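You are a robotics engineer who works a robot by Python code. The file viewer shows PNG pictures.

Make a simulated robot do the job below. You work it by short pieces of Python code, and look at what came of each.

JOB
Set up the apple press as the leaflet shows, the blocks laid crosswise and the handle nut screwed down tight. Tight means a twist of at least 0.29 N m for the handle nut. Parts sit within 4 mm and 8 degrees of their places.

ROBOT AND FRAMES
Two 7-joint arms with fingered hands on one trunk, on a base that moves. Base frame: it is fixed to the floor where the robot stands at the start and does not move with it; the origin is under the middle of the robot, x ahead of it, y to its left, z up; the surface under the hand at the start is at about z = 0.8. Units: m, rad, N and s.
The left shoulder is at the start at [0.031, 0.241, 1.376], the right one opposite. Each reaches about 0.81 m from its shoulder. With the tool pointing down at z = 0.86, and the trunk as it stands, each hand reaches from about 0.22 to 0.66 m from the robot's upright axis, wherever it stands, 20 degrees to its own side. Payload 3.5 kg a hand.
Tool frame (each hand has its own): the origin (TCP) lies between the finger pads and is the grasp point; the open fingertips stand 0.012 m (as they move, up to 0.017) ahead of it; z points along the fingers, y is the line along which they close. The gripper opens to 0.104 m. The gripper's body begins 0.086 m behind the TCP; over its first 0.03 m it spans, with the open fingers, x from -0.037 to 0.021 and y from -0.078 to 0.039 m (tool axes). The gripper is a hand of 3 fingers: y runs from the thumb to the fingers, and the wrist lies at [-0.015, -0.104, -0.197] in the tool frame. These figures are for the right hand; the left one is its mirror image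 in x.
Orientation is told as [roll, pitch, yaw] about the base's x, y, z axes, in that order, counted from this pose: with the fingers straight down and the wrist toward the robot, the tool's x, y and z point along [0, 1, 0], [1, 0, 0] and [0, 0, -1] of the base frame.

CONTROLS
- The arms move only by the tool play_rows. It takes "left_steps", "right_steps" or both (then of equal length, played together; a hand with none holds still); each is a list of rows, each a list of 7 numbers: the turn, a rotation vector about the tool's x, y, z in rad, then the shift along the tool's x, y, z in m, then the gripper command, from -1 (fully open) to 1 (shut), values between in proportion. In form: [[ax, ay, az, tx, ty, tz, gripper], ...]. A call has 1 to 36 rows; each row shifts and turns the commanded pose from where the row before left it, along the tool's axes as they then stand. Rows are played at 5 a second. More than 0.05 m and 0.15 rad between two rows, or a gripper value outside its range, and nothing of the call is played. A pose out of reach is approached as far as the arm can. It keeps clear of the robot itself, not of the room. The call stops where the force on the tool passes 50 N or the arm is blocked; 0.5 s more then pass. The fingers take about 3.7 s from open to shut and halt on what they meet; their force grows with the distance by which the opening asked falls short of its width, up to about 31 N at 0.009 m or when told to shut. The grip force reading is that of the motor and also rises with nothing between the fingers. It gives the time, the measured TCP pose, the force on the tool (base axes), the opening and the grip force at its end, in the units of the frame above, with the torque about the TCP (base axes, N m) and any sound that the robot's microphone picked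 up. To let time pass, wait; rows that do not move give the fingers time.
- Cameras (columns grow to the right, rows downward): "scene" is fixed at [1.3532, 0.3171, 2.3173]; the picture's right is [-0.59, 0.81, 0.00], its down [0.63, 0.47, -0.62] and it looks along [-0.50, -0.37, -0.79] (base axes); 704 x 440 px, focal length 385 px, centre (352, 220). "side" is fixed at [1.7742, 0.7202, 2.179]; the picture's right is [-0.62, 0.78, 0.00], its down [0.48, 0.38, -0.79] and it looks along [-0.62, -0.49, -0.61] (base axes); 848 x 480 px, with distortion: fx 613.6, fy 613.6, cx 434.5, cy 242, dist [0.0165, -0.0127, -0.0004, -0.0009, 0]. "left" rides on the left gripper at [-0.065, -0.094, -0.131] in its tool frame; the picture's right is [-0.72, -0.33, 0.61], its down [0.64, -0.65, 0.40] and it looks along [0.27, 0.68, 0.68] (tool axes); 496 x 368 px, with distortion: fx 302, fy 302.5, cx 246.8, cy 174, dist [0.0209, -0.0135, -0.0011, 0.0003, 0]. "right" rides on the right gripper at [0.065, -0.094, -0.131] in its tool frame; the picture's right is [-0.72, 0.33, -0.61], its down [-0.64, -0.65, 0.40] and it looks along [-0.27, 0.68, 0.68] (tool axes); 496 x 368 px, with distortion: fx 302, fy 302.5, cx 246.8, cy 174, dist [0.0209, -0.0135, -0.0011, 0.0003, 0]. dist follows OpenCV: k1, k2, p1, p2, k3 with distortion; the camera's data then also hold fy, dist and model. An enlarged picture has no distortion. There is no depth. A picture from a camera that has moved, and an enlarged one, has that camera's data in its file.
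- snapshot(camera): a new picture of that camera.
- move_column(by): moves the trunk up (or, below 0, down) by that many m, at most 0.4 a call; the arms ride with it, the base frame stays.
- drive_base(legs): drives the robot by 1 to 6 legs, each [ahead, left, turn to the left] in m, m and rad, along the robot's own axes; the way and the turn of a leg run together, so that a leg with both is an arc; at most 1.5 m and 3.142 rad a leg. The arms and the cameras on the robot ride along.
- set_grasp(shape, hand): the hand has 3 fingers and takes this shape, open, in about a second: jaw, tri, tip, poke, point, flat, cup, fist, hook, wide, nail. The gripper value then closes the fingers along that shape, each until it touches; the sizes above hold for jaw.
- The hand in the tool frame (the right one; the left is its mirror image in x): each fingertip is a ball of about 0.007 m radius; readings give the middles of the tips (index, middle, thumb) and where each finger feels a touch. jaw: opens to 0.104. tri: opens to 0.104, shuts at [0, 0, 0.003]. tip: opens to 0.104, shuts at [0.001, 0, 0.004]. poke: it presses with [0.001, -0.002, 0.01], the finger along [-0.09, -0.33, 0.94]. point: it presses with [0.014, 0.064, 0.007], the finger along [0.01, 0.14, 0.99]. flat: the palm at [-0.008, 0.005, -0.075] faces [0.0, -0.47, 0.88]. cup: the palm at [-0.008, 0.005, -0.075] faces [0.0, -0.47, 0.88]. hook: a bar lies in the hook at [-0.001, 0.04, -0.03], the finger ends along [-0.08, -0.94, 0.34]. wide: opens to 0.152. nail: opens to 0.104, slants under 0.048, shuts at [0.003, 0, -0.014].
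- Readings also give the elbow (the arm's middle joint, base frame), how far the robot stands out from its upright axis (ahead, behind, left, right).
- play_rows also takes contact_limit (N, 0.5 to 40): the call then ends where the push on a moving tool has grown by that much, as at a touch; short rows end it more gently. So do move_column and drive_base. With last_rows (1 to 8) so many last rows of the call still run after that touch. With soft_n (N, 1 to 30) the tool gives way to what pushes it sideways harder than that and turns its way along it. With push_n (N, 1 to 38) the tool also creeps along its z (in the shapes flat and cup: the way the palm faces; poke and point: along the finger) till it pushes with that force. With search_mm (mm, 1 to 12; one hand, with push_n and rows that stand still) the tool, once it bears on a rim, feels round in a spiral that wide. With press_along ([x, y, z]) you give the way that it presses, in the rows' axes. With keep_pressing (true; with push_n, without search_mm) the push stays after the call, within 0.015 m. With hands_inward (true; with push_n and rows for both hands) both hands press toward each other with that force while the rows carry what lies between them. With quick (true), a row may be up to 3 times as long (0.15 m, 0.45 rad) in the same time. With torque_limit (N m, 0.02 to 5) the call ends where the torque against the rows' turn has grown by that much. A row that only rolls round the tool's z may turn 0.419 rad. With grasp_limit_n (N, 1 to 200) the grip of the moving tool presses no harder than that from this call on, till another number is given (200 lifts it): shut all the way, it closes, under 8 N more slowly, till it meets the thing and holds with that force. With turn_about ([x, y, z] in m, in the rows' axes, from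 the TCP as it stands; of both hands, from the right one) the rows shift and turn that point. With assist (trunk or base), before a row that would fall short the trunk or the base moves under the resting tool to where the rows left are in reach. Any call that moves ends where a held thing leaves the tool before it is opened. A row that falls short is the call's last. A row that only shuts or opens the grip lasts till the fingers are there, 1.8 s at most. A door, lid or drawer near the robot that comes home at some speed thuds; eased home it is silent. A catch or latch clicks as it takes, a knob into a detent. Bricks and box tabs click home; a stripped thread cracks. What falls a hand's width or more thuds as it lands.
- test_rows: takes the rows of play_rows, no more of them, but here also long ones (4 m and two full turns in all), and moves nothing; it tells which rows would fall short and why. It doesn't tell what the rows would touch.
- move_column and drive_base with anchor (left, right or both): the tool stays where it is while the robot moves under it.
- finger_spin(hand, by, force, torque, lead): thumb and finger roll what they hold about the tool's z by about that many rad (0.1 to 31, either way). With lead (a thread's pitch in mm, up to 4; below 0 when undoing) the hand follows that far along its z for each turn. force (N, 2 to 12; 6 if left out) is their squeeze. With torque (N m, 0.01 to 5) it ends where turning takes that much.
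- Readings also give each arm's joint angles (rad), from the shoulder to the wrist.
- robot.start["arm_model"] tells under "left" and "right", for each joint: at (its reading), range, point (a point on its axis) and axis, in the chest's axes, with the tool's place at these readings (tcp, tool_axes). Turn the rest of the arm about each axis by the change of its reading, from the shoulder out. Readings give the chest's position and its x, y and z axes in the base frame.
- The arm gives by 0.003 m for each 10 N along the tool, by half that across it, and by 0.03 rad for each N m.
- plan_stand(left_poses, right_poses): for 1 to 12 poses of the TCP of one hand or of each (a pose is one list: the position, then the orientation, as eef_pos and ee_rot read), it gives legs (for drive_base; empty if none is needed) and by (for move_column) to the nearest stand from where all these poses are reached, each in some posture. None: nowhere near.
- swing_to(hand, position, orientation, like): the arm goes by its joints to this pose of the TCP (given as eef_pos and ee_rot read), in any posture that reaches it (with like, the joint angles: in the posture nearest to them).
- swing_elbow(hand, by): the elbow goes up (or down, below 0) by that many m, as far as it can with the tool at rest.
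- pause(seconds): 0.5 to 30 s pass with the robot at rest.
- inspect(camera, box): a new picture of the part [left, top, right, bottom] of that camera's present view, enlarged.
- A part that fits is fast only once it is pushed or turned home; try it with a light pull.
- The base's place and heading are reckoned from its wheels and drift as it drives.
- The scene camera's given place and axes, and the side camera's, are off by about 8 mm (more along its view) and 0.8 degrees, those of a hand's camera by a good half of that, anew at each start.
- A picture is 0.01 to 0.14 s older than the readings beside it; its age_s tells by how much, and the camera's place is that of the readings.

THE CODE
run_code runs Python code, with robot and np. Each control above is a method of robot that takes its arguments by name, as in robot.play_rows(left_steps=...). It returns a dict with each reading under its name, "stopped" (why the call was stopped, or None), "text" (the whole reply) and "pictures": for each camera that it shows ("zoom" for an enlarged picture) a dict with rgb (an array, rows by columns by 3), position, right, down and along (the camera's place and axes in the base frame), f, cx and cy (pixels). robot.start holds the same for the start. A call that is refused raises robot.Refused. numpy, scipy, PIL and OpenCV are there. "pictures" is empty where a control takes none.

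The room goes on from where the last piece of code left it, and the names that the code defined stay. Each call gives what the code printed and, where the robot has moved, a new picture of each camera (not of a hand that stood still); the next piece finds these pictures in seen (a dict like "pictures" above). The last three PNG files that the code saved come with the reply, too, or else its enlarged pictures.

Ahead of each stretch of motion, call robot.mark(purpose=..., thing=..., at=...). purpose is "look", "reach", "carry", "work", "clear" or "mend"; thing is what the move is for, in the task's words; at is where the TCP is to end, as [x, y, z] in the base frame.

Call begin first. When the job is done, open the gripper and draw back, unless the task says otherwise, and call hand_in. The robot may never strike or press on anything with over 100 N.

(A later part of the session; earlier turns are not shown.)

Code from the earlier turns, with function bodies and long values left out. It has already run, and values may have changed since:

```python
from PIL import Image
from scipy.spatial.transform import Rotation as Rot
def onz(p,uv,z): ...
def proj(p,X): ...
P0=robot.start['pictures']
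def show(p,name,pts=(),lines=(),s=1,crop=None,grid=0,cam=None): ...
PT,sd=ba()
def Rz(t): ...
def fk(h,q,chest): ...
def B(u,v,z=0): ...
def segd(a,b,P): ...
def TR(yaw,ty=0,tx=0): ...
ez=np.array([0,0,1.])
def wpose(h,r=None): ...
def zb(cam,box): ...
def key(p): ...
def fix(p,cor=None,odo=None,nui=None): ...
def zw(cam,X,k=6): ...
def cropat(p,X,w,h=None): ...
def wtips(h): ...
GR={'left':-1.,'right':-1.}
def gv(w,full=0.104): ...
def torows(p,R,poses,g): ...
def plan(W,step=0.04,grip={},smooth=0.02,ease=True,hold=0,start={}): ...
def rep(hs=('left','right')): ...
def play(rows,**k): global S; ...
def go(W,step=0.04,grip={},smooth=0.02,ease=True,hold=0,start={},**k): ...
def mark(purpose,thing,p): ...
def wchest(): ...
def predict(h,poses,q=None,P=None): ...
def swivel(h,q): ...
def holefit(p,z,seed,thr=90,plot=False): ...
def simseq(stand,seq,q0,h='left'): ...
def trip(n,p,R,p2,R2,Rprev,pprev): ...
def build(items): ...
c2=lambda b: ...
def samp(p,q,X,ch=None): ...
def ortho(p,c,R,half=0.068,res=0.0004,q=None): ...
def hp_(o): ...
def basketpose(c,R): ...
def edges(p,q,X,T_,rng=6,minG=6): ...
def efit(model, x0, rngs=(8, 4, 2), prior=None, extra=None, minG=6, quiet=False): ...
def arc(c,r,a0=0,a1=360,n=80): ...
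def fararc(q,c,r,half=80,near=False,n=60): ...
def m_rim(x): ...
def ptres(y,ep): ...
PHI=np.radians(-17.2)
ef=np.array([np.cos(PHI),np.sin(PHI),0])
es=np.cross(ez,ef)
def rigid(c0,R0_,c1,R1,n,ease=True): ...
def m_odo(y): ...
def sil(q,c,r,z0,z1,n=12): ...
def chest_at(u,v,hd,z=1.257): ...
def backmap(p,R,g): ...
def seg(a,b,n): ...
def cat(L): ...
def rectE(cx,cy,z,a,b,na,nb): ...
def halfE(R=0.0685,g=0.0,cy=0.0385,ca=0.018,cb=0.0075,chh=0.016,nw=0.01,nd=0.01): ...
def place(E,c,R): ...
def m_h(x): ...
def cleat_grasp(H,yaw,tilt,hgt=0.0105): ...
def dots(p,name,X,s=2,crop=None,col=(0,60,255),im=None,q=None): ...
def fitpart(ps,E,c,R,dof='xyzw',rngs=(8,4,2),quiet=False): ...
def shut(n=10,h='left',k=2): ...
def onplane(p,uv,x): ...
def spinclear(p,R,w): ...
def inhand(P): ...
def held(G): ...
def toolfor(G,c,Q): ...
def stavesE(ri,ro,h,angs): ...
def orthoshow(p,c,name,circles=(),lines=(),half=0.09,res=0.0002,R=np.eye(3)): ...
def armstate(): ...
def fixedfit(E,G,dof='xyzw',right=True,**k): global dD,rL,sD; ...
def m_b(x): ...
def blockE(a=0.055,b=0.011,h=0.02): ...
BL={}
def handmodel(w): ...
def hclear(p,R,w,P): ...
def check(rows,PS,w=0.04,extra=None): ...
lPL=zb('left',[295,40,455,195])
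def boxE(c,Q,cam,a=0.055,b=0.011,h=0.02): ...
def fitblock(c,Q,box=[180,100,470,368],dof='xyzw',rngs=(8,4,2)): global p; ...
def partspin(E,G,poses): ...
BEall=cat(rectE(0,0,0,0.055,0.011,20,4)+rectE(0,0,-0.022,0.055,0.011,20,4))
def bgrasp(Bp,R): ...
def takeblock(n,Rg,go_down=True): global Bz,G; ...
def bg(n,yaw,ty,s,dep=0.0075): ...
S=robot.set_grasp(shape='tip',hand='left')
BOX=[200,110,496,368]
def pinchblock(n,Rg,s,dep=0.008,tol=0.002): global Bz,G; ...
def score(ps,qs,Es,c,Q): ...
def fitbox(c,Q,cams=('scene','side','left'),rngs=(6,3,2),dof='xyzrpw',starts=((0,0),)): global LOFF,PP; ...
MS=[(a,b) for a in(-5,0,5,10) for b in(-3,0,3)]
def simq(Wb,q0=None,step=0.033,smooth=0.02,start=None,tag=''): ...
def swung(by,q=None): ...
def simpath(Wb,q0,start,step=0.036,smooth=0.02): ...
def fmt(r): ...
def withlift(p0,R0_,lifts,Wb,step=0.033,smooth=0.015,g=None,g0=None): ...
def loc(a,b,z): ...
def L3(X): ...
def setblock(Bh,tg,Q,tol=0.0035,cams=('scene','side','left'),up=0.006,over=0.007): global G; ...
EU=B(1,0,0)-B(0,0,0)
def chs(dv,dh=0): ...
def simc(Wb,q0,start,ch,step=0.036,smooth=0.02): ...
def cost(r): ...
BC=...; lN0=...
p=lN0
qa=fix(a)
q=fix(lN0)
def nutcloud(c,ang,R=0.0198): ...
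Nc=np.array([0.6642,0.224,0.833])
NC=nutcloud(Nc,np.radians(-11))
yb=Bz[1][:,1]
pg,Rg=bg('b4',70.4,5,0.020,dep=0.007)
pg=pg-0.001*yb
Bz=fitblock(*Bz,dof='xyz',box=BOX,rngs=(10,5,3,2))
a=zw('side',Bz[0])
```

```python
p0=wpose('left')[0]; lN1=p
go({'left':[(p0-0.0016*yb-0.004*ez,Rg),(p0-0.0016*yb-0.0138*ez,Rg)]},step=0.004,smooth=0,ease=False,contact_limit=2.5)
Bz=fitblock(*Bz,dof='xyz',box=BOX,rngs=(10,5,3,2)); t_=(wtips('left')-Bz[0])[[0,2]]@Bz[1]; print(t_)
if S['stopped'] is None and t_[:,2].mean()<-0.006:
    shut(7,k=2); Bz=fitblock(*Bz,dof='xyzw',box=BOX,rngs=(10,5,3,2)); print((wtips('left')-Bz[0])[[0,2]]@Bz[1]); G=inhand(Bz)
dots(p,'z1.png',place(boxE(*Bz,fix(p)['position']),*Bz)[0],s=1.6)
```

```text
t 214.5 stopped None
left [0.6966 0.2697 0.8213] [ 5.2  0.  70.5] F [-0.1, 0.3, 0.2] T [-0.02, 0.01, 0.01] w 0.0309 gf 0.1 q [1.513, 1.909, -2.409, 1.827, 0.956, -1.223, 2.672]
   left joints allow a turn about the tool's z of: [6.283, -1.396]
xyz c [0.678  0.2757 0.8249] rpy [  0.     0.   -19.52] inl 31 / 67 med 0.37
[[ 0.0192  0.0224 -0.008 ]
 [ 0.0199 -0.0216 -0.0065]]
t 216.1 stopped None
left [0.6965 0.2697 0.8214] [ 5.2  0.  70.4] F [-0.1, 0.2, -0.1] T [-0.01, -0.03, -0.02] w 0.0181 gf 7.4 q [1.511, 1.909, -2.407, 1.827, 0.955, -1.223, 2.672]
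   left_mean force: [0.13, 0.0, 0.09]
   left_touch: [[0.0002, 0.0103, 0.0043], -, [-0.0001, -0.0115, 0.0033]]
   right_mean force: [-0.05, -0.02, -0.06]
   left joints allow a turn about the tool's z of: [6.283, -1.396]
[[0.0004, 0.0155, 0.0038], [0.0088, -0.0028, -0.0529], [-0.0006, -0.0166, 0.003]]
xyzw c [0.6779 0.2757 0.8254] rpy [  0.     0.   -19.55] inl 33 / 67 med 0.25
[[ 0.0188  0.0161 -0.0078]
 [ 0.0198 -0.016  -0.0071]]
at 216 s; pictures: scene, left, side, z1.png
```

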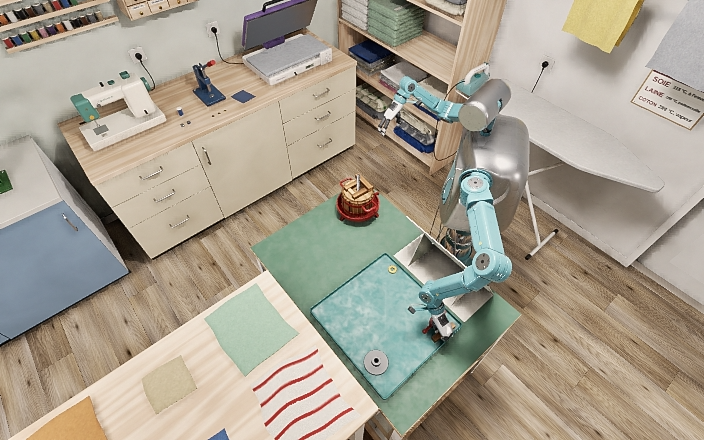

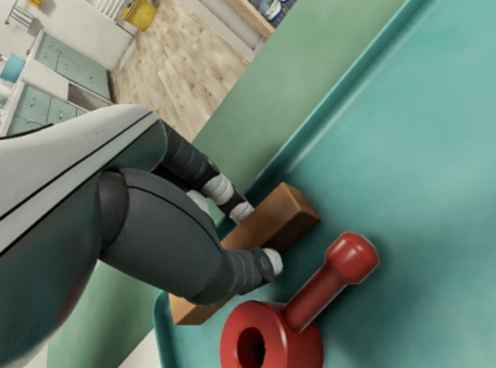

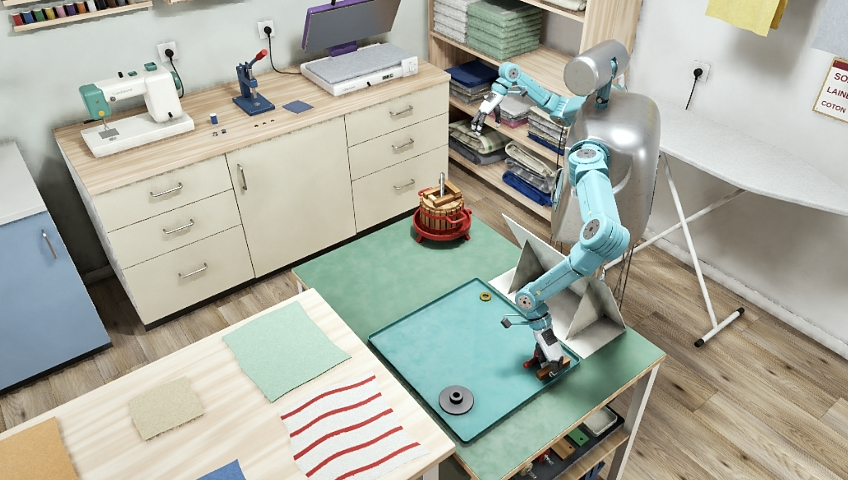

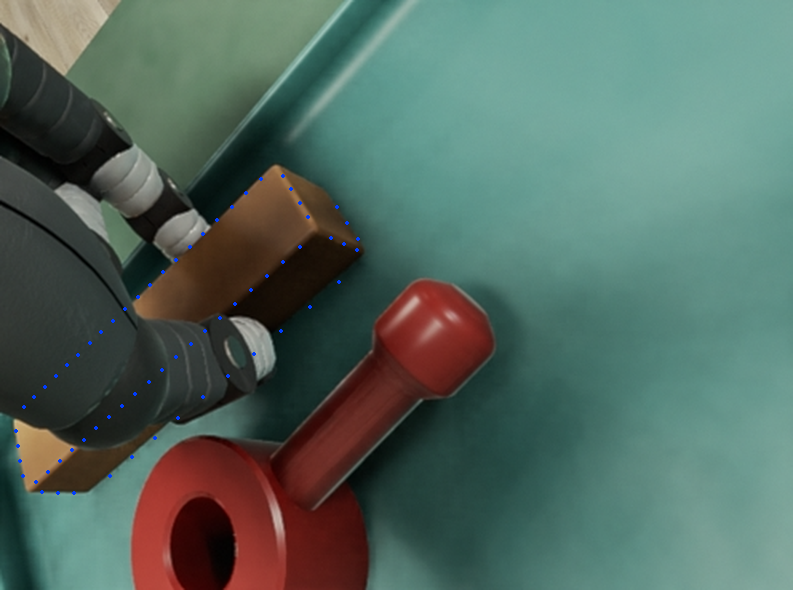

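```python
lN2=p
QB3=Rz(PHI-np.pi/2); tg=loc(0.031,0,0.996)
pt,Rt=toolfor(G,tg,QB3); p0,R0_=wpose('left')
hov=pt+0.022*ez+0.011*ef-0.006*es
Wb=[(p0+0.08*ez+0.005*EU,R0_),(B(0.70,0.2,0.98),TR(35,5)),(B(0.62,-0.07,1.02),Rt),(hov+0.012*es+0.045*ef+0.008*ez,Rt),(hov,Rt)]
rows,PS=withlift(p0,R0_,[0.003,0.009,0.02],Wb,step=0.031,smooth=0.012)
ok=check(rows,PS,0.02); cs=partspin(BEall,G,PS['left']); print(cs,L3([a for a,b in PS['left'][-7:]]))
if ok and cs>0.012 and len(rows['left'])<=36 and min(spinclear(a,b,0.02).min() for a,b in PS['left'])>0.009:
    mark('carry','block',pt); play(rows); armstate()
    Bh=fitbox(*held(G),starts=MS); print(L3(wtips('left')))
```

```text
34 rows q [ 1.6   0.08 -1.64  1.13  0.97 -1.8   1.9 ] sw 94.1 err 0.0 clear [0.126 0.073 0.113 0.147 0.106] lim [1.34 0.46 0.17 0.37 1.87 0.17 0.34] dq 0.15 spin 0.0144 every row is in reach
0.023061210185091705 [[ 0.1231  0.0869  1.0211]
 [ 0.1129  0.0579  1.0213]
 [ 0.1026  0.0288  1.0216]
 [ 0.0918  0.0003  1.0217]
 [ 0.0714 -0.0174  1.019 ]
 [ 0.051  -0.0232  1.0155]
 [ 0.0426 -0.0255  1.014 ]]
t 223.3 stopped None
left [ 0.3897 -0.4145  1.014 ] [  5.2  -0.4 -17.1] F [-0.1, 0.6, -0.9] T [-0.03, -0.01, 0.0] w 0.019 gf 6.9 q [1.593, 0.07, -1.644, 1.108, 0.97, -1.792, 1.895]
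   left_touch: [[-0.0002, 0.0113, 0.004], -, [-0.0001, -0.0115, 0.0019]]
   left joints allow a turn about the tool's z of: [2.618, -0.524]
swivel 94.2 clear [0.127 0.143 0.3   0.391 0.303] chest [0.0979, 0.0777, 1.2626]
block ef,es,z [ 0.0417 -0.0074  1.017 ] rpy [  -1.4   -2.4 -108. ] left offset [ 0.0038  0.0029 -0.0029] inl [54, 47, 28]
[[ 0.057  -0.0258  1.0104]
 [ 0.0401 -0.0237  1.0734]
 [ 0.0243 -0.0266  1.0122]]
at 223 s; pictures: scene, left, side, z1.png
```

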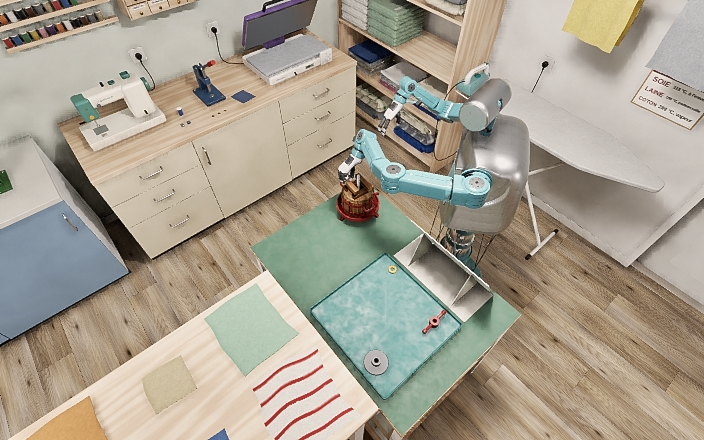

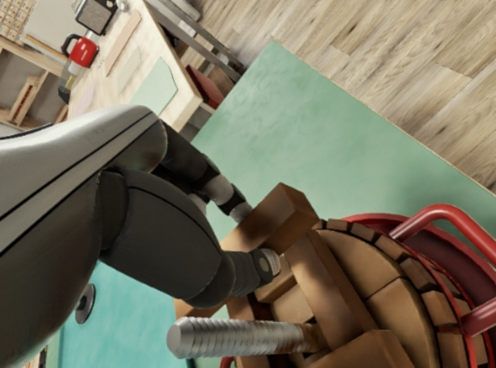

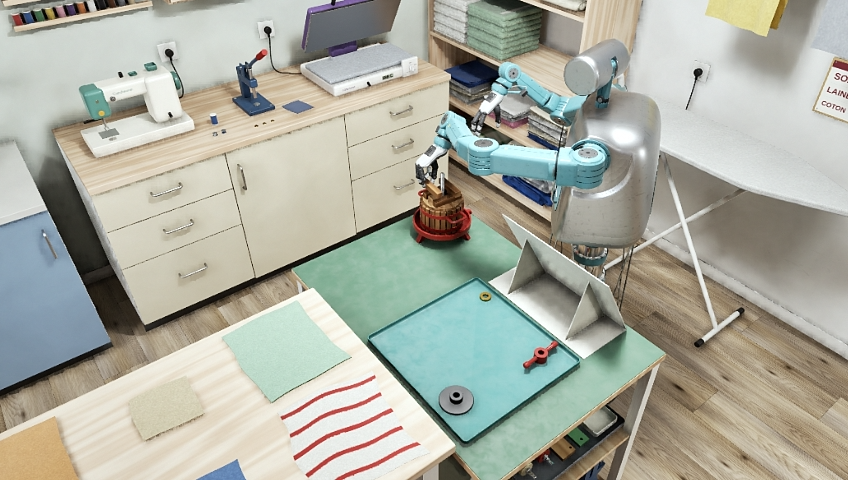

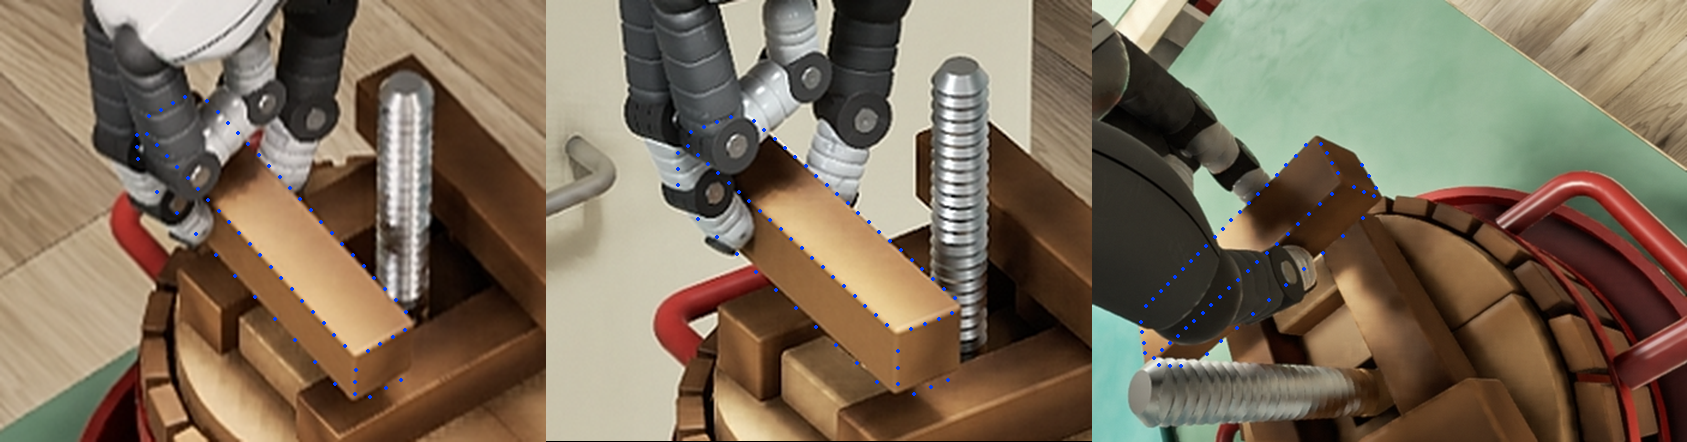

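```python
Bh=(Bh[0],Rot.from_euler('xyz',[-0.4,-2.4,-107.8],degrees=True).as_matrix())
Bh=setblock(Bh,loc(0.031,-0.0005,0.996),QB3)
```

```text
6 rows q [ 1.57  0.04 -1.66  1.1   0.97 -1.82  1.92] sw 94.5 err 0.0 clear [0.121 0.136 0.293 0.388 0.297] lim [1.38 0.45 0.9  1.07 1.89 0.19 1.09] dq 0.01 spin 0.0068 every row is in reach
t 224.7 stopped None
left [ 0.3813 -0.4052  0.9986] [  7.7  -0.7 -16.9] F [-0.3, 0.7, 0.0] T [0.02, -0.06, -0.02] w 0.019 gf 7.3 q [1.564, 0.042, -1.658, 1.096, 0.969, -1.82, 1.906]
   left_touch: [[0.0003, 0.0115, 0.0044], -, [0.0006, -0.0117, 0.0026]]
   left joints allow a turn about the tool's z of: [2.618, -0.524]
block ef,es,z [ 0.0309 -0.0004  1.002 ] rpy [  -1.6   -0.  -107.5] left offset [ 0.0003  0.0003 -0.0002] inl [54, 47, 22]
[[ 0.0463 -0.0191  0.9951]
 [ 0.029  -0.02    1.058 ]
 [ 0.0139 -0.0188  0.997 ]]
t 226.4 stopped stopped in row 6 (left hand): the force on the tool changed by as much as was asked; the commanded pose now lies on the row's line, as far along as the tool got
left [ 0.381 -0.405  0.992] [  7.7  -0.7 -16.9] F [0.0, -0.7, 0.3] T [-0.01, -0.01, -0.01] w 0.0194 gf 6.8 q [1.552, 0.04, -1.66, 1.087, 0.96, -1.812, 1.908]
   left_touch: [[-0.0008, 0.0105, 0.0034], -, [0.001, -0.0107, 0.0022]]
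   left joints allow a turn about the tool's z of: [2.618, -0.524]
   stopped in row 6 (left hand): the force on the tool changed by as much as was asked; the commanded pose now lies on the row's line, as far along as the tool got
block ef,es,z [ 0.0311 -0.0006  0.9958] rpy [  -0.4   -0.3 -107.2] left offset [ 0.0008  0.0016 -0.0004] inl [48, 44, 24]
[[ 0.0459 -0.019   0.9885]
 [ 0.0286 -0.0199  1.0514]
 [ 0.0136 -0.0187  0.9904]]
at 226 s; pictures: scene, left, side, z1.png
```

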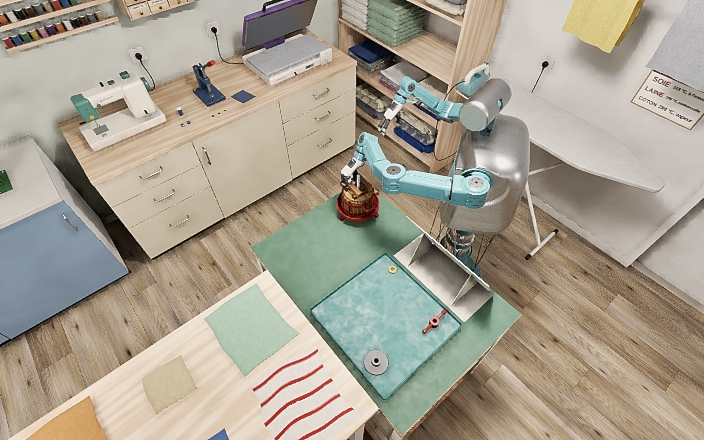

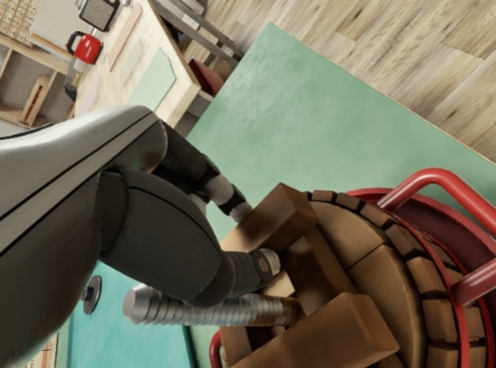

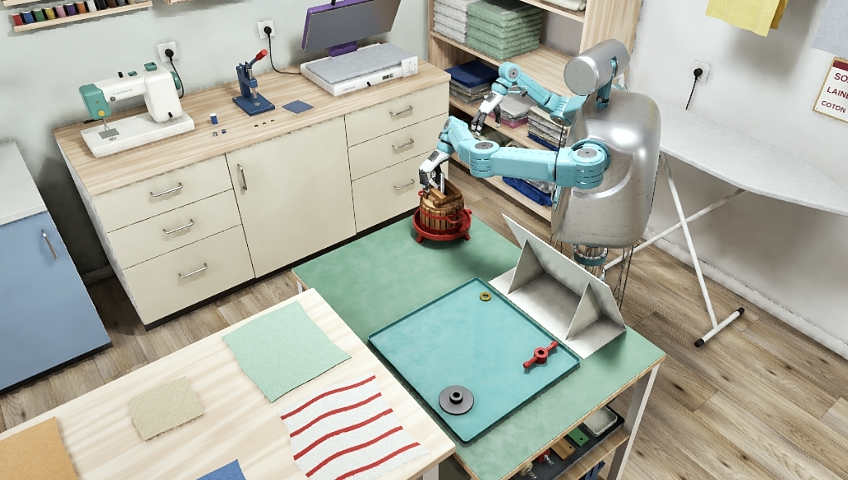

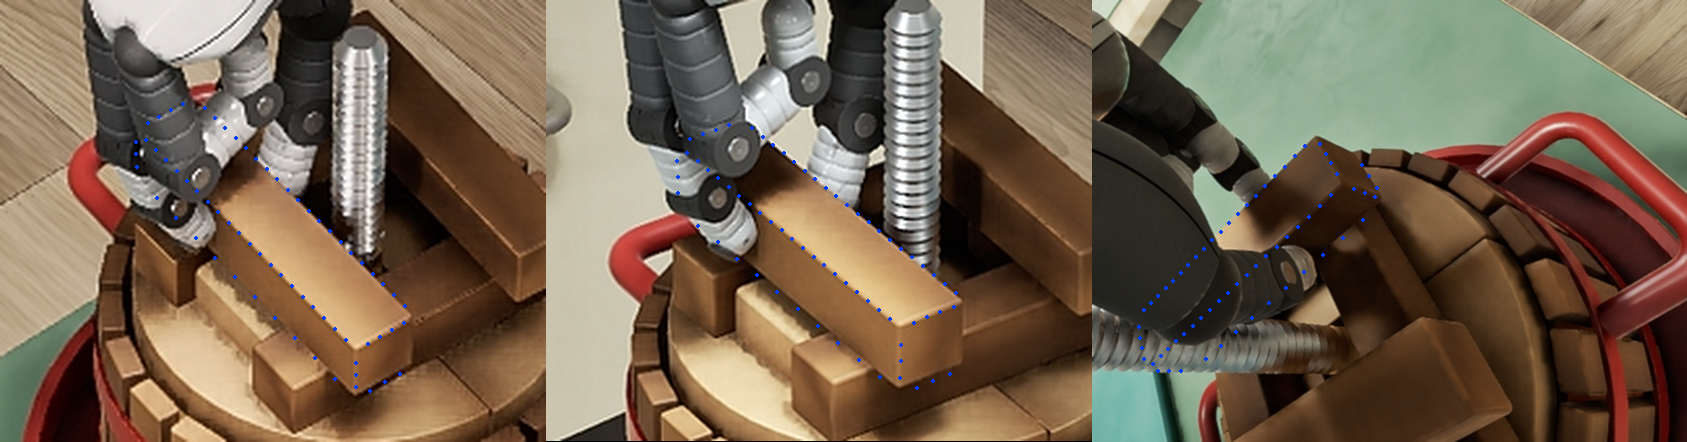

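```python
def hcat(ims,name):
    W=Image.new('RGB',(sum(i.width for i in ims),max(i.height for i in ims)));x0=0
    for i in ims: W.paste(i,(x0,0)); x0+=i.width
    W.save(name); return W
PLp=[zw(c,PT['pl']) for c in('scene','side')]; WAp=[zw(c,PT['wa']) for c in('scene','side')]; NUp=[zw(c,PT['nut']) for c in('scene','side')]
hcat([show(p,'z1.png',s=s,crop=cropat(p,PT['pl']-0.012*ez,w)) for p,s,w in zip(PLp,(4.4,3.2),(85,117))],'z1.png')
hcat([show(p,'z2.png',s=s,crop=cropat(p,PT['wa'],w)) for p,s,w in zip(WAp,(8,6),(40,53))],'z2.png')
show(lPL,'z3.png',s=1.8)
```

```text
at 226 s; pictures: z1.png, z2.png, z3.png
```

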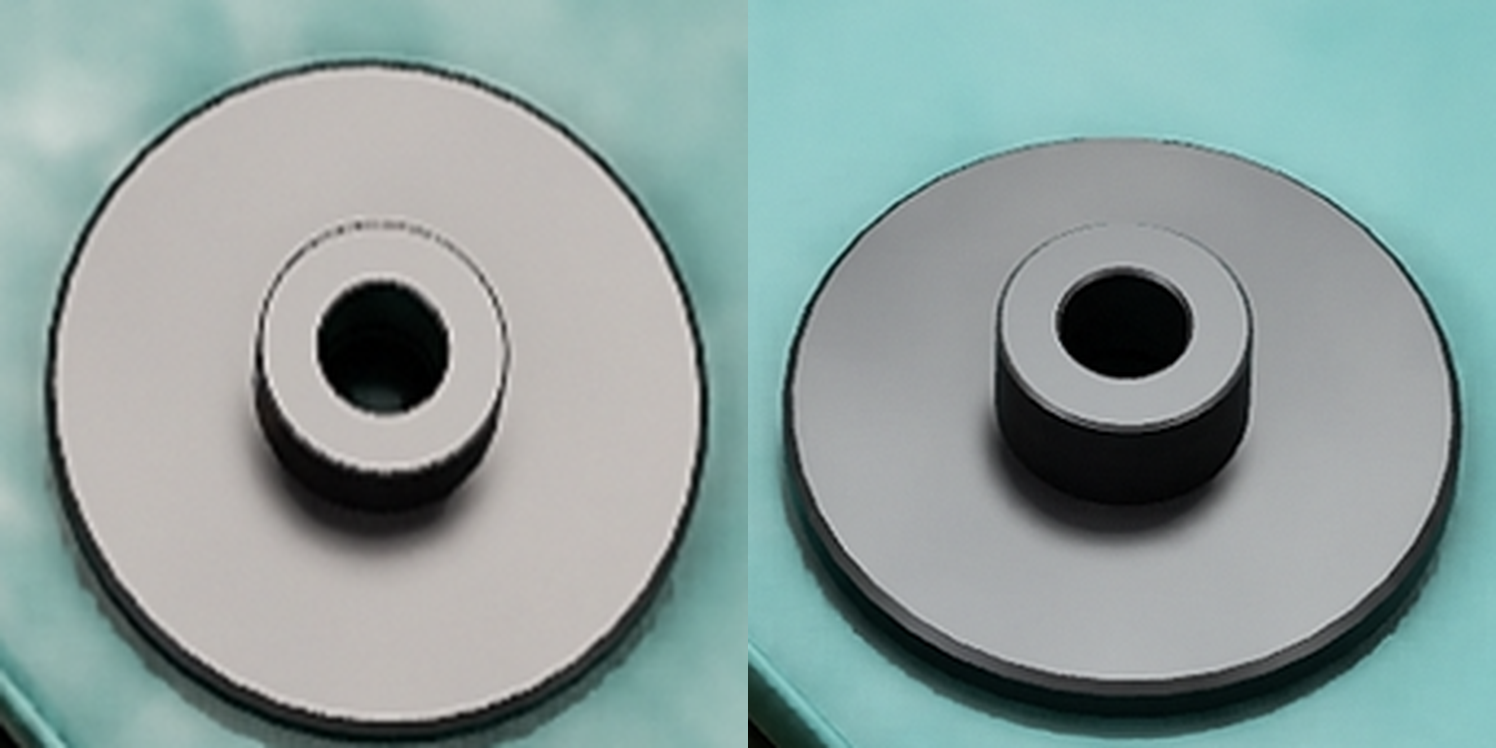

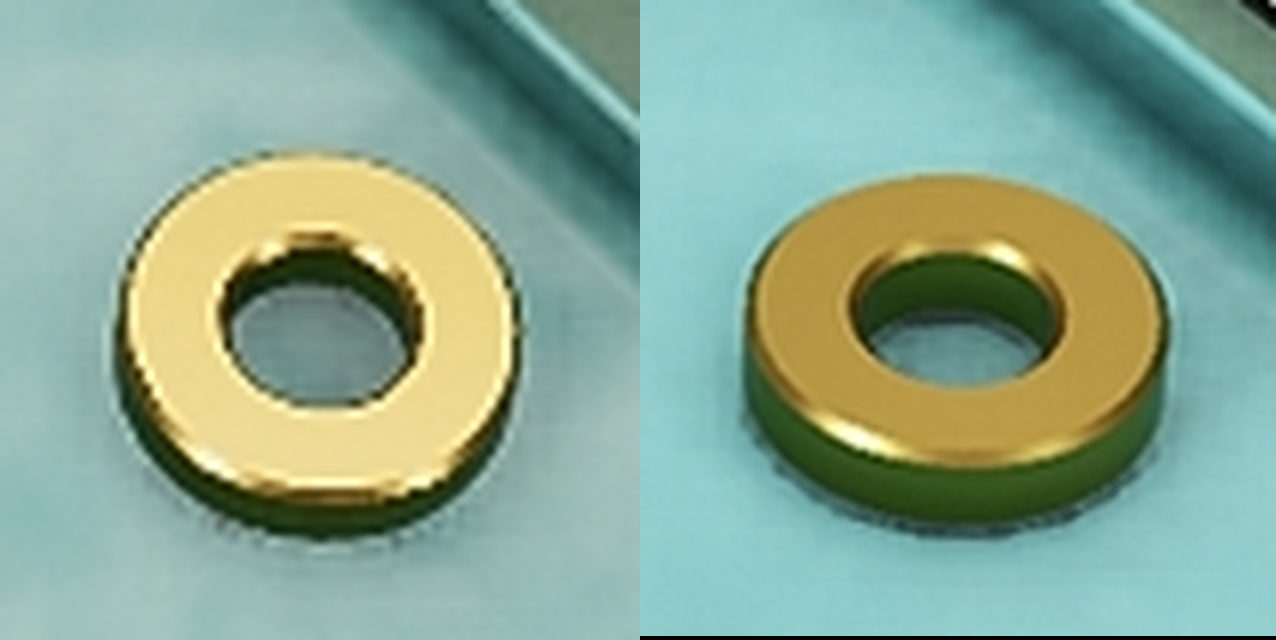

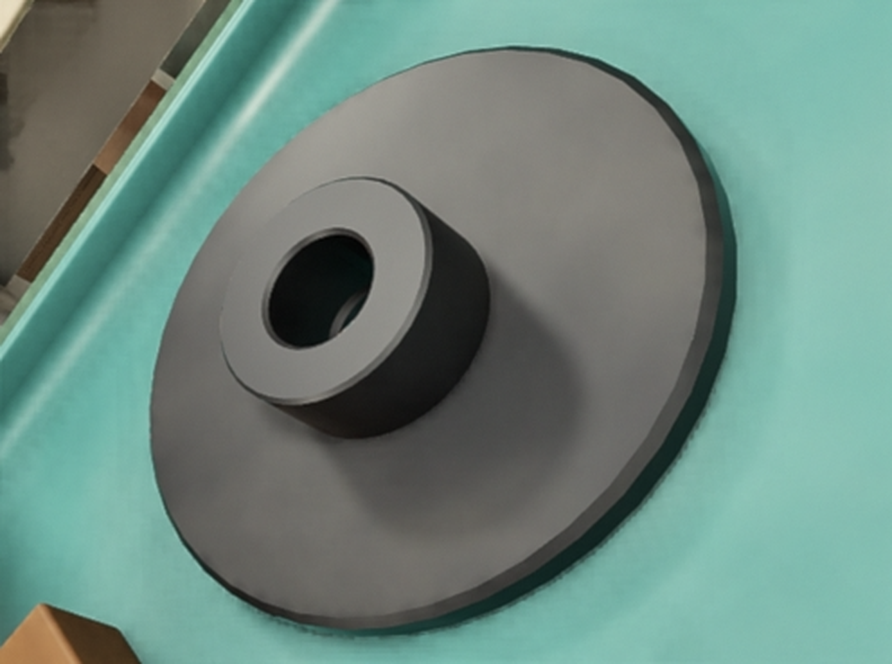

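```python
def circfit(ps,c,r,rngs=(6,3,2),arcs=None,fixz=False):
    Q=[fix(p) for p in ps]
    def model(x):
        out=[]
        for p,q in zip(ps,Q):
            a=np.degrees(np.arctan2(*(q['position']-c)[[1,0]])); a0,a1=(0,360) if arcs is None else (a+arcs[0],a+arcs[1])
            out.append((p,q,*arc(c+[x[0],x[1],0 if fixz else x[2]],r+x[3],a0,a1,60)))
        return out
    x=efit(model,np.zeros(4),rngs,prior=[0.05]*4,quiet=True); return c+[x[0],x[1],0 if fixz else x[2]],r+x[3]
for nm,c,r,ar in [('hole',PT['pl'],0.0095,None),('disc',PT['pl']-0.018*ez,0.046,None),('bosstop',PT['pl'],0.0175,None)]:
    print(nm,circfit(PLp,c,r,arcs=ar),circfit(PLp+[lPL],c,r,arcs=ar))
for nm,c,r in [('hole',PT['wa'],0.0095),('out',PT['wa'],0.018)]: print('washer',nm,circfit(WAp,c,r))
# heights from the side view
def height(p,s,crop,uv_top,uv_bot,z):
    q=fix(p); X=onz(q,np.array(uv_top)/s+crop[:2],z); vb=uv_bot[1]/s+crop[1]
    hs=np.linspace(0,0.05,501); return hs[np.argmin([abs(proj(q,X-h*ez)[0][1]-vb) for h in hs])]
cr=np.array(cropat(PLp[1],PT['pl']-0.012*ez,117)); print('boss h',height(PLp[1],3.2,cr,(376,426),(376,503),0.83),'disc',height(PLp[1],3.2,cr,(376,680),(376,717),0.812))
cr=np.array(cropat(WAp[1],PT['wa'],53)); print('washer',height(WAp[1],6,cr,(320,457),(320,523),0.812))
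```

```text
hole (array([0.9332, 0.1201, 0.8287]), np.float64(0.009466265274878819)) (array([0.9338, 0.1205, 0.8298]), np.float64(0.009389679525023058))
disc (array([0.9336, 0.1204, 0.8117]), np.float64(0.046532021564184296)) (array([0.9341, 0.1205, 0.8127]), np.float64(0.046597853476843934))
bosstop (array([0.9335, 0.1203, 0.8288]), np.float64(0.017163193778617573)) (array([0.9337, 0.1204, 0.8292]), np.float64(0.017180347533310554))
washer hole (array([ 0.5512, -0.0484,  0.8126]), np.float64(0.009414408153912602))
washer out (array([ 0.5519, -0.0478,  0.813 ]), np.float64(0.01887153742678406))
boss h 0.0172 disc 0.008400000000000001
washer 0.0081
at 226 s; pictures: none, as the robot has not moved
```

```python
p0,R0_=wpose('left'); q0=np.array(S['left_joint angles']); ch=wchest()
PLc=np.array([0.9338,0.1205,0.8293]); pg=PLc-0.0035*ez
for yaw in (20,5,-10,-25,-40):
    Wb=[(p0+0.03*ez,R0_),(p0+0.042*ez+0.06*ef,R0_),(B(0.64,-0.08,1.02),TR((yaw-17)/2)),(pg+0.09*ez,TR(yaw)),(pg,TR(yaw))]
    r=simc(Wb,q0,(p0,R0_),ch); print(yaw,fmt(r))
    if r:
        for y2 in (-45,-70,-95):
            r2=simc([(pg+0.08*ez,TR(yaw)),(B(0.66,-0.1,1.07),TR((yaw+2*y2)/3)),(loc(0.04,0.04,1.11),TR(y2)),(loc(0,0,1.09),TR(y2)),(loc(0,0,1.016),TR(y2))],r['q'],(pg,TR(yaw)),ch); print('     ',y2,fmt(r2),swivel('left',r2['q']) if r2 else '')
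```

```text
20 q=[ 1.2  1.4 -2.1  1.   1.2 -0.6  1.7] sw=0 cl=0.115 lim=0.13 dq=0.16 L=0.93 JL=8.1
      -45 q=[ 1.6  0.3 -1.6  1.7  0.9 -1.6  1.8] sw=0 cl=0.115 lim=0.27 dq=0.14 L=0.97 JL=6.8 93.4
      -70 q=[ 1.6  0.5 -1.6  1.8  0.8 -1.4  1.4] sw=0 cl=0.115 lim=0.48 dq=0.14 L=0.97 JL=6.7 92.4
      -95 q=[ 1.6  0.6 -1.6  1.8  1.  -1.1  0.9] sw=0 cl=0.115 lim=0.48 dq=0.14 L=0.97 JL=7.1 90.9
5 q=[ 1.2  1.5 -2.2  1.   1.1 -0.3  1.6] sw=0 cl=0.118 lim=0.16 dq=0.17 L=0.93 JL=8.6
      -45 q=[ 1.6  0.3 -1.7  1.7  0.9 -1.6  1.8] sw=0 cl=0.119 lim=0.29 dq=0.13 L=0.97 JL=7.4 94.3
      -70 q=[ 1.6  0.5 -1.6  1.8  0.8 -1.3  1.4] sw=0 cl=0.119 lim=0.43 dq=0.13 L=0.97 JL=6.8 93.2
      -95 q=[ 1.6  0.6 -1.6  1.8  1.  -1.1  0.9] sw=0 cl=0.119 lim=0.43 dq=0.13 L=0.97 JL=7.1 91.6
-10 q=[ 1.2  1.5 -2.2  0.9  1.6 -0.1  1. ] sw=0 cl=0.118 lim=0.18 dq=0.18 L=0.93 JL=9.7
      -45 q=[ 1.6  0.3 -1.7  1.7  0.9 -1.6  1.8] sw=0 cl=0.118 lim=0.29 dq=0.15 L=0.97 JL=8.5 94.6
      -70 q=[ 1.6  0.5 -1.7  1.8  0.9 -1.3  1.4] sw=0 cl=0.118 lim=0.35 dq=0.15 L=0.97 JL=7.7 93.6
      -95 q=[ 1.6  0.6 -1.6  1.8  1.  -1.1  0.9] sw=0 cl=0.118 lim=0.35 dq=0.14 L=0.97 JL=7.2 91.9
-25 fail
-40 fail
at 226 s; pictures: none, as the robot has not moved
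```

```python
def occl(q,X):
    pts=fk('left',q,ch)[2]; out=[]
    for c in('scene','side'):
        o=fix(P0[c])['position']; P=X+np.linspace(0,0.5,100)[:,None]*(o-X)
        out.append(round(min(segd(pts[1],pts[3],P),segd(pts[3],pts[5],P))-0.06,3))
    return out
r=simc([(p0+0.03*ez,R0_),(p0+0.042*ez+0.06*ef,R0_),(B(0.64,-0.08,1.02),TR(0)),(pg+0.09*ez,TR(15)),(pg,TR(15))],q0,(p0,R0_),ch)
for y2 in (-30,-45,-60,-75,-95):
    r2=simc([(pg+0.08*ez,TR(15)),(B(0.66,-0.1,1.07),TR((15+2*y2)/3)),(loc(0.04,0.04,1.11),TR(y2)),(loc(0,0,1.09),TR(y2))],r['q'],(pg,TR(15)),ch); print(y2,occl(r2['q'],loc(0,0,1.07)),r2['lim'])
Rg=TR(15)
Wb=[(p0+0.036*ez+0.02*ef-0.003*es,R0_),(p0+0.04*ez+0.075*ef,R0_),(B(0.64,-0.08,1.02),TR(-5)),(pg+0.10*ez,Rg),(pg+0.05*ez,Rg)]
rows,PS=withlift(p0,R0_,[0.005,0.014,0.026],Wb,g=gv(0.07),step=0.038,smooth=0.012)
for i in range(8): rows['left'][i][6]=gv(0.028)
if check(rows,PS,0.029):
    mark('clear','block',p0+0.03*ez)
    play({'left':[[0,0,0,0,0,0,gv(0.028)]]*2})
    if S['left_grip_width']>0.026:
        mark('reach','pressure plate',pg); play(rows); armstate()
        S=robot.set_grasp(shape='tri',hand='left'); GR['left']=-1; rep(['left']); print(S['left_fingertips'])
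        BC=fitbox(*BC,cams=('scene','side'),dof='xyw')
        BD=fitbox(loc(0.031,0,0.996),QB3,cams=('scene','side'),dof='xyw')
```

```text
-30 [np.float64(0.059), np.float64(0.059)] 0.1289449330918353
-45 [np.float64(0.057), np.float64(0.052)] 0.2760269813375247
-60 [np.float64(0.055), np.float64(0.048)] 0.43904788554116503
-75 [np.float64(0.05), np.float64(0.048)] 0.4728688801923475
-95 [np.float64(0.034), np.float64(0.043)] 0.478441051261552
27 rows q [ 1.32  1.58 -2.01  1.15  1.06 -0.65  1.57] sw 125.3 err 0.0 clear [0.12  0.134 0.148 0.175 0.175] lim [1.34 0.44 0.55 0.49 1.8  0.16 0.95] dq 0.2 spin 0.0046 every row is in reach
t 227.9 stopped None
left [ 0.3811 -0.405   0.9917] [  7.7  -0.7 -16.9] F [0.3, -0.7, -0.5] T [0.03, -0.01, 0.02] w 0.0271 gf 0.1 q [1.552, 0.04, -1.66, 1.087, 0.96, -1.812, 1.908]
   left_mean force: [0.42, -0.05, 0.37]
   right_mean force: [-0.12, 0.11, 0.18]
   left joints allow a turn about the tool's z of: [2.618, -0.524]
t 233.8 stopped None
left [0.9323 0.1223 0.8719] [-0.3  0.1 15.1] F [0.4, 0.5, 0.1] T [0.0, 0.0, 0.04] w 0.0725 gf 0.1 q [1.265, 1.581, -1.976, 1.145, 1.066, -0.632, 1.588]
   left joints allow a turn about the tool's z of: [0.349, -0.873]
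swivel 126.4 clear [0.131 0.161 0.284 0.347 0.362] chest [0.0979, 0.0777, 1.2626]
t 234.7 stopped None
left [0.9324 0.1224 0.8719] [-0.2  0.1 15.1] F [0.2, -0.8, 0.0] T [0.02, -0.01, -0.01] w 0.0946 gf 0.0 q [1.265, 1.581, -1.976, 1.143, 1.066, -0.632, 1.588]
[[-0.0078, 0.057, 0.004], [0.0087, 0.0531, 0.0043], [-0.0001, -0.0586, 0.0018]]
block ef,es,z [-0.0315  0.0003  0.9966] rpy [ 0.   0.  70.4] left offset [0. 0. 0.] inl [61, 51]
block ef,es,z [ 0.0312 -0.0005  0.996 ] rpy [   0.     0.  -107.9] left offset [0. 0. 0.] inl [51, 55]
at 237 s; pictures: scene, left, side, z1.png
```

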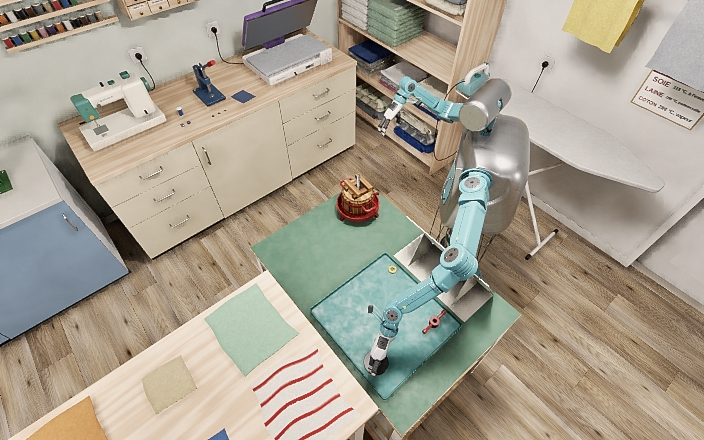

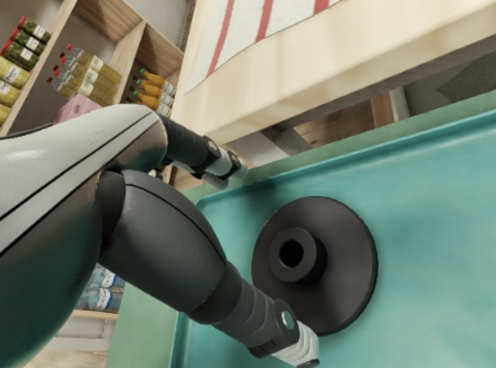

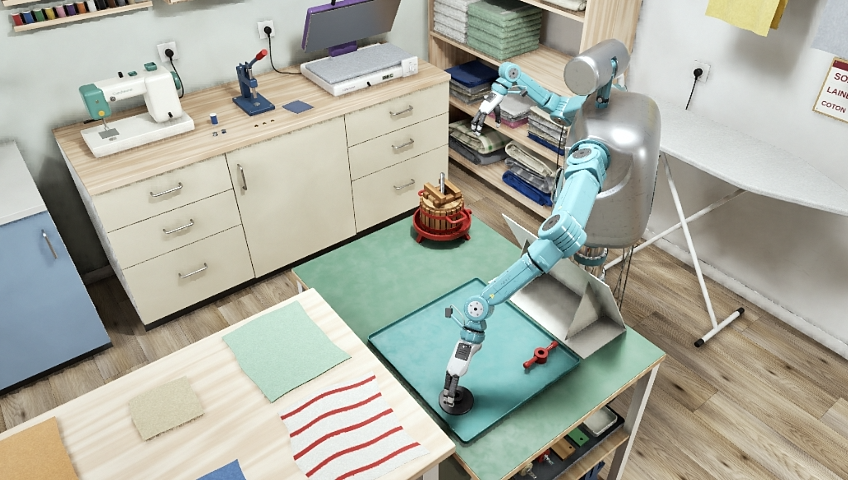

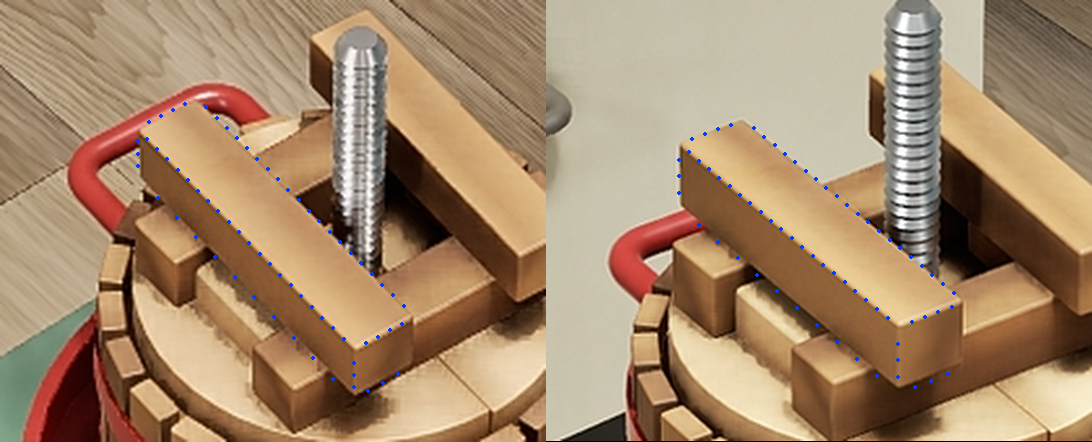

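```python
EPL=cat([arc([0,0,0],0.0094,n=24),arc([0,0,0],0.0172,n=30),arc([0,0,-0.017],0.0468,n=50)])
p=zb('left',BOX); Pz=fitpart([p],EPL,PLc,np.eye(3),'xyz',rngs=(8,4,2)); dots(p,'z2.png',place(EPL,*Pz)[0],s=1.5)
pg=Pz[0]-0.0035*ez+0.0012*Rg[:,1]
if np.linalg.norm(Pz[0]-PLc)<0.005:
    go({'left':[(pg+0.015*ez,Rg),(pg,Rg)]},step=0.011,smooth=0.004,grip={'left':gv(0.052)},hold=1)
    p=zb('left',BOX); Pz=fitpart([p],EPL,*Pz,'xyz',rngs=(8,4,2)); dots(p,'z1.png',place(EPL,*Pz)[0],s=1.5)
    print((wtips('left')-Pz[0])@Rg, inhand(Pz)[0])
```

```text
xyz c [0.9317 0.1203 0.8335] rpy [0. 0. 0.] inl 54 / 104 med 1.0
t 241.3 stopped None
left [0.9332 0.1201 0.8307] [-0.2  0.1 15.1] F [1.0, 0.2, -0.6] T [-0.03, 0.02, 0.01] w 0.0511 gf 0.0 q [1.148, 1.452, -2.037, 1.002, 1.129, -0.504, 1.667]
   left joints allow a turn about the tool's z of: [0.349, -0.698]
xyz c [0.9306 0.1184 0.832 ] rpy [0. 0. 0.] inl 57 / 104 med 0.5
[[-0.0079  0.0365  0.0053]
 [ 0.01    0.036   0.006 ]
 [ 0.0015 -0.0314  0.0041]] [-0.0011 -0.0029 -0.0013]
at 241 s; pictures: scene, left, side, z2.png, z1.png
```

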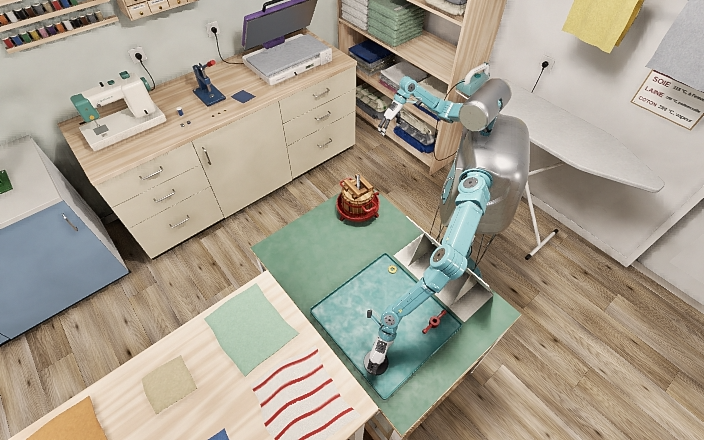

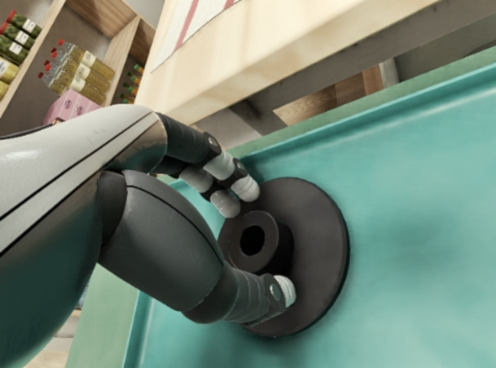

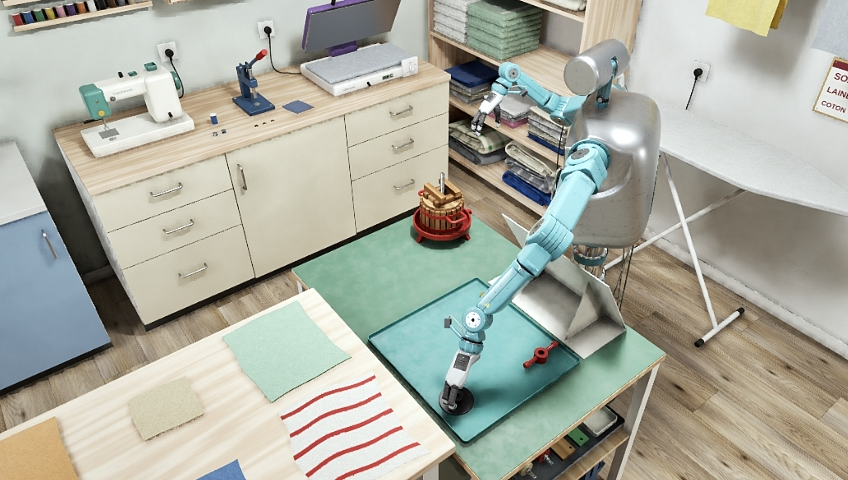

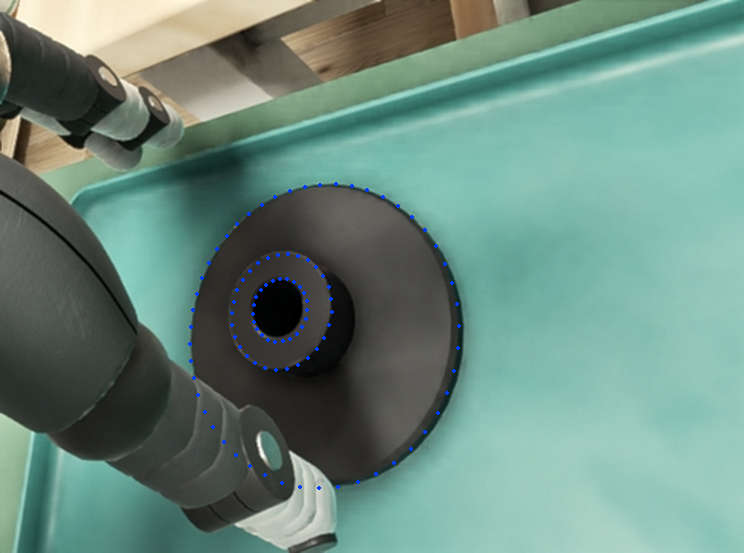

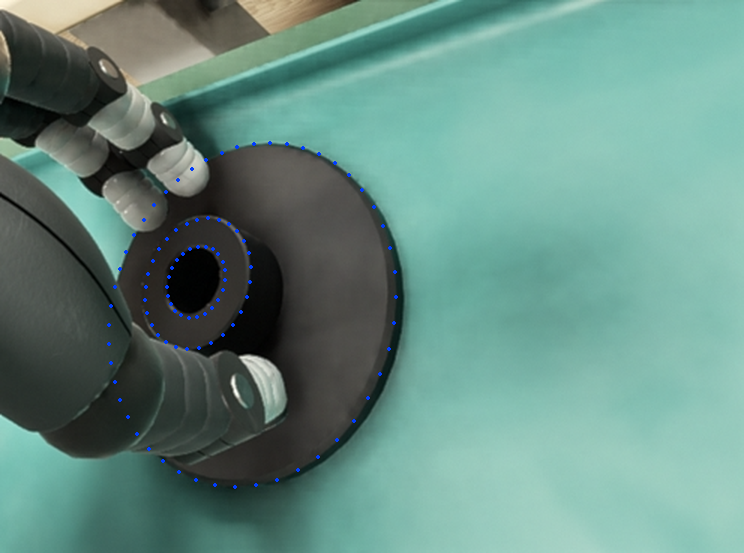

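```python
EPL=cat([arc([0,0,-0.0006],0.0089,n=24),arc([0,0,-0.0007],0.018,n=30),arc([0,0,-0.0185],0.048,n=60)])
Pa=fitpart([lPL],EPL,PLc,np.eye(3),'xyz',rngs=(6,3,2))
p=zb('left',BOX)
for c in (PLc,Pz[0]): Pz=fitpart([p],EPL,c,np.eye(3),'xyz',rngs=(8,4,2,2))
dots(p,'z1.png',place(EPL,*Pz)[0],s=1.8)
print((wtips('left')-Pz[0])@Rg, inhand(Pz)[0])
a=zw('side',PLc); dots(a,'z2.png',wtips('left'),s=3,crop=cropat(a,PLc,140,120))
```

```text
xyz c [0.9339 0.1205 0.8301] rpy [0. 0. 0.] inl 73 / 114 med 0.5
xyz c [0.9323 0.1204 0.8304] rpy [0. 0. 0.] inl 74 / 114 med 0.5
xyz c [0.9323 0.1204 0.8305] rpy [0. 0. 0.] inl 73 / 114 med 0.5
[[-0.0095  0.0344  0.0038]
 [ 0.0084  0.0339  0.0045]
 [-0.     -0.0335  0.0026]] [ 0.0005 -0.0008  0.0002]
at 241 s; pictures: z1.png, z2.png
```

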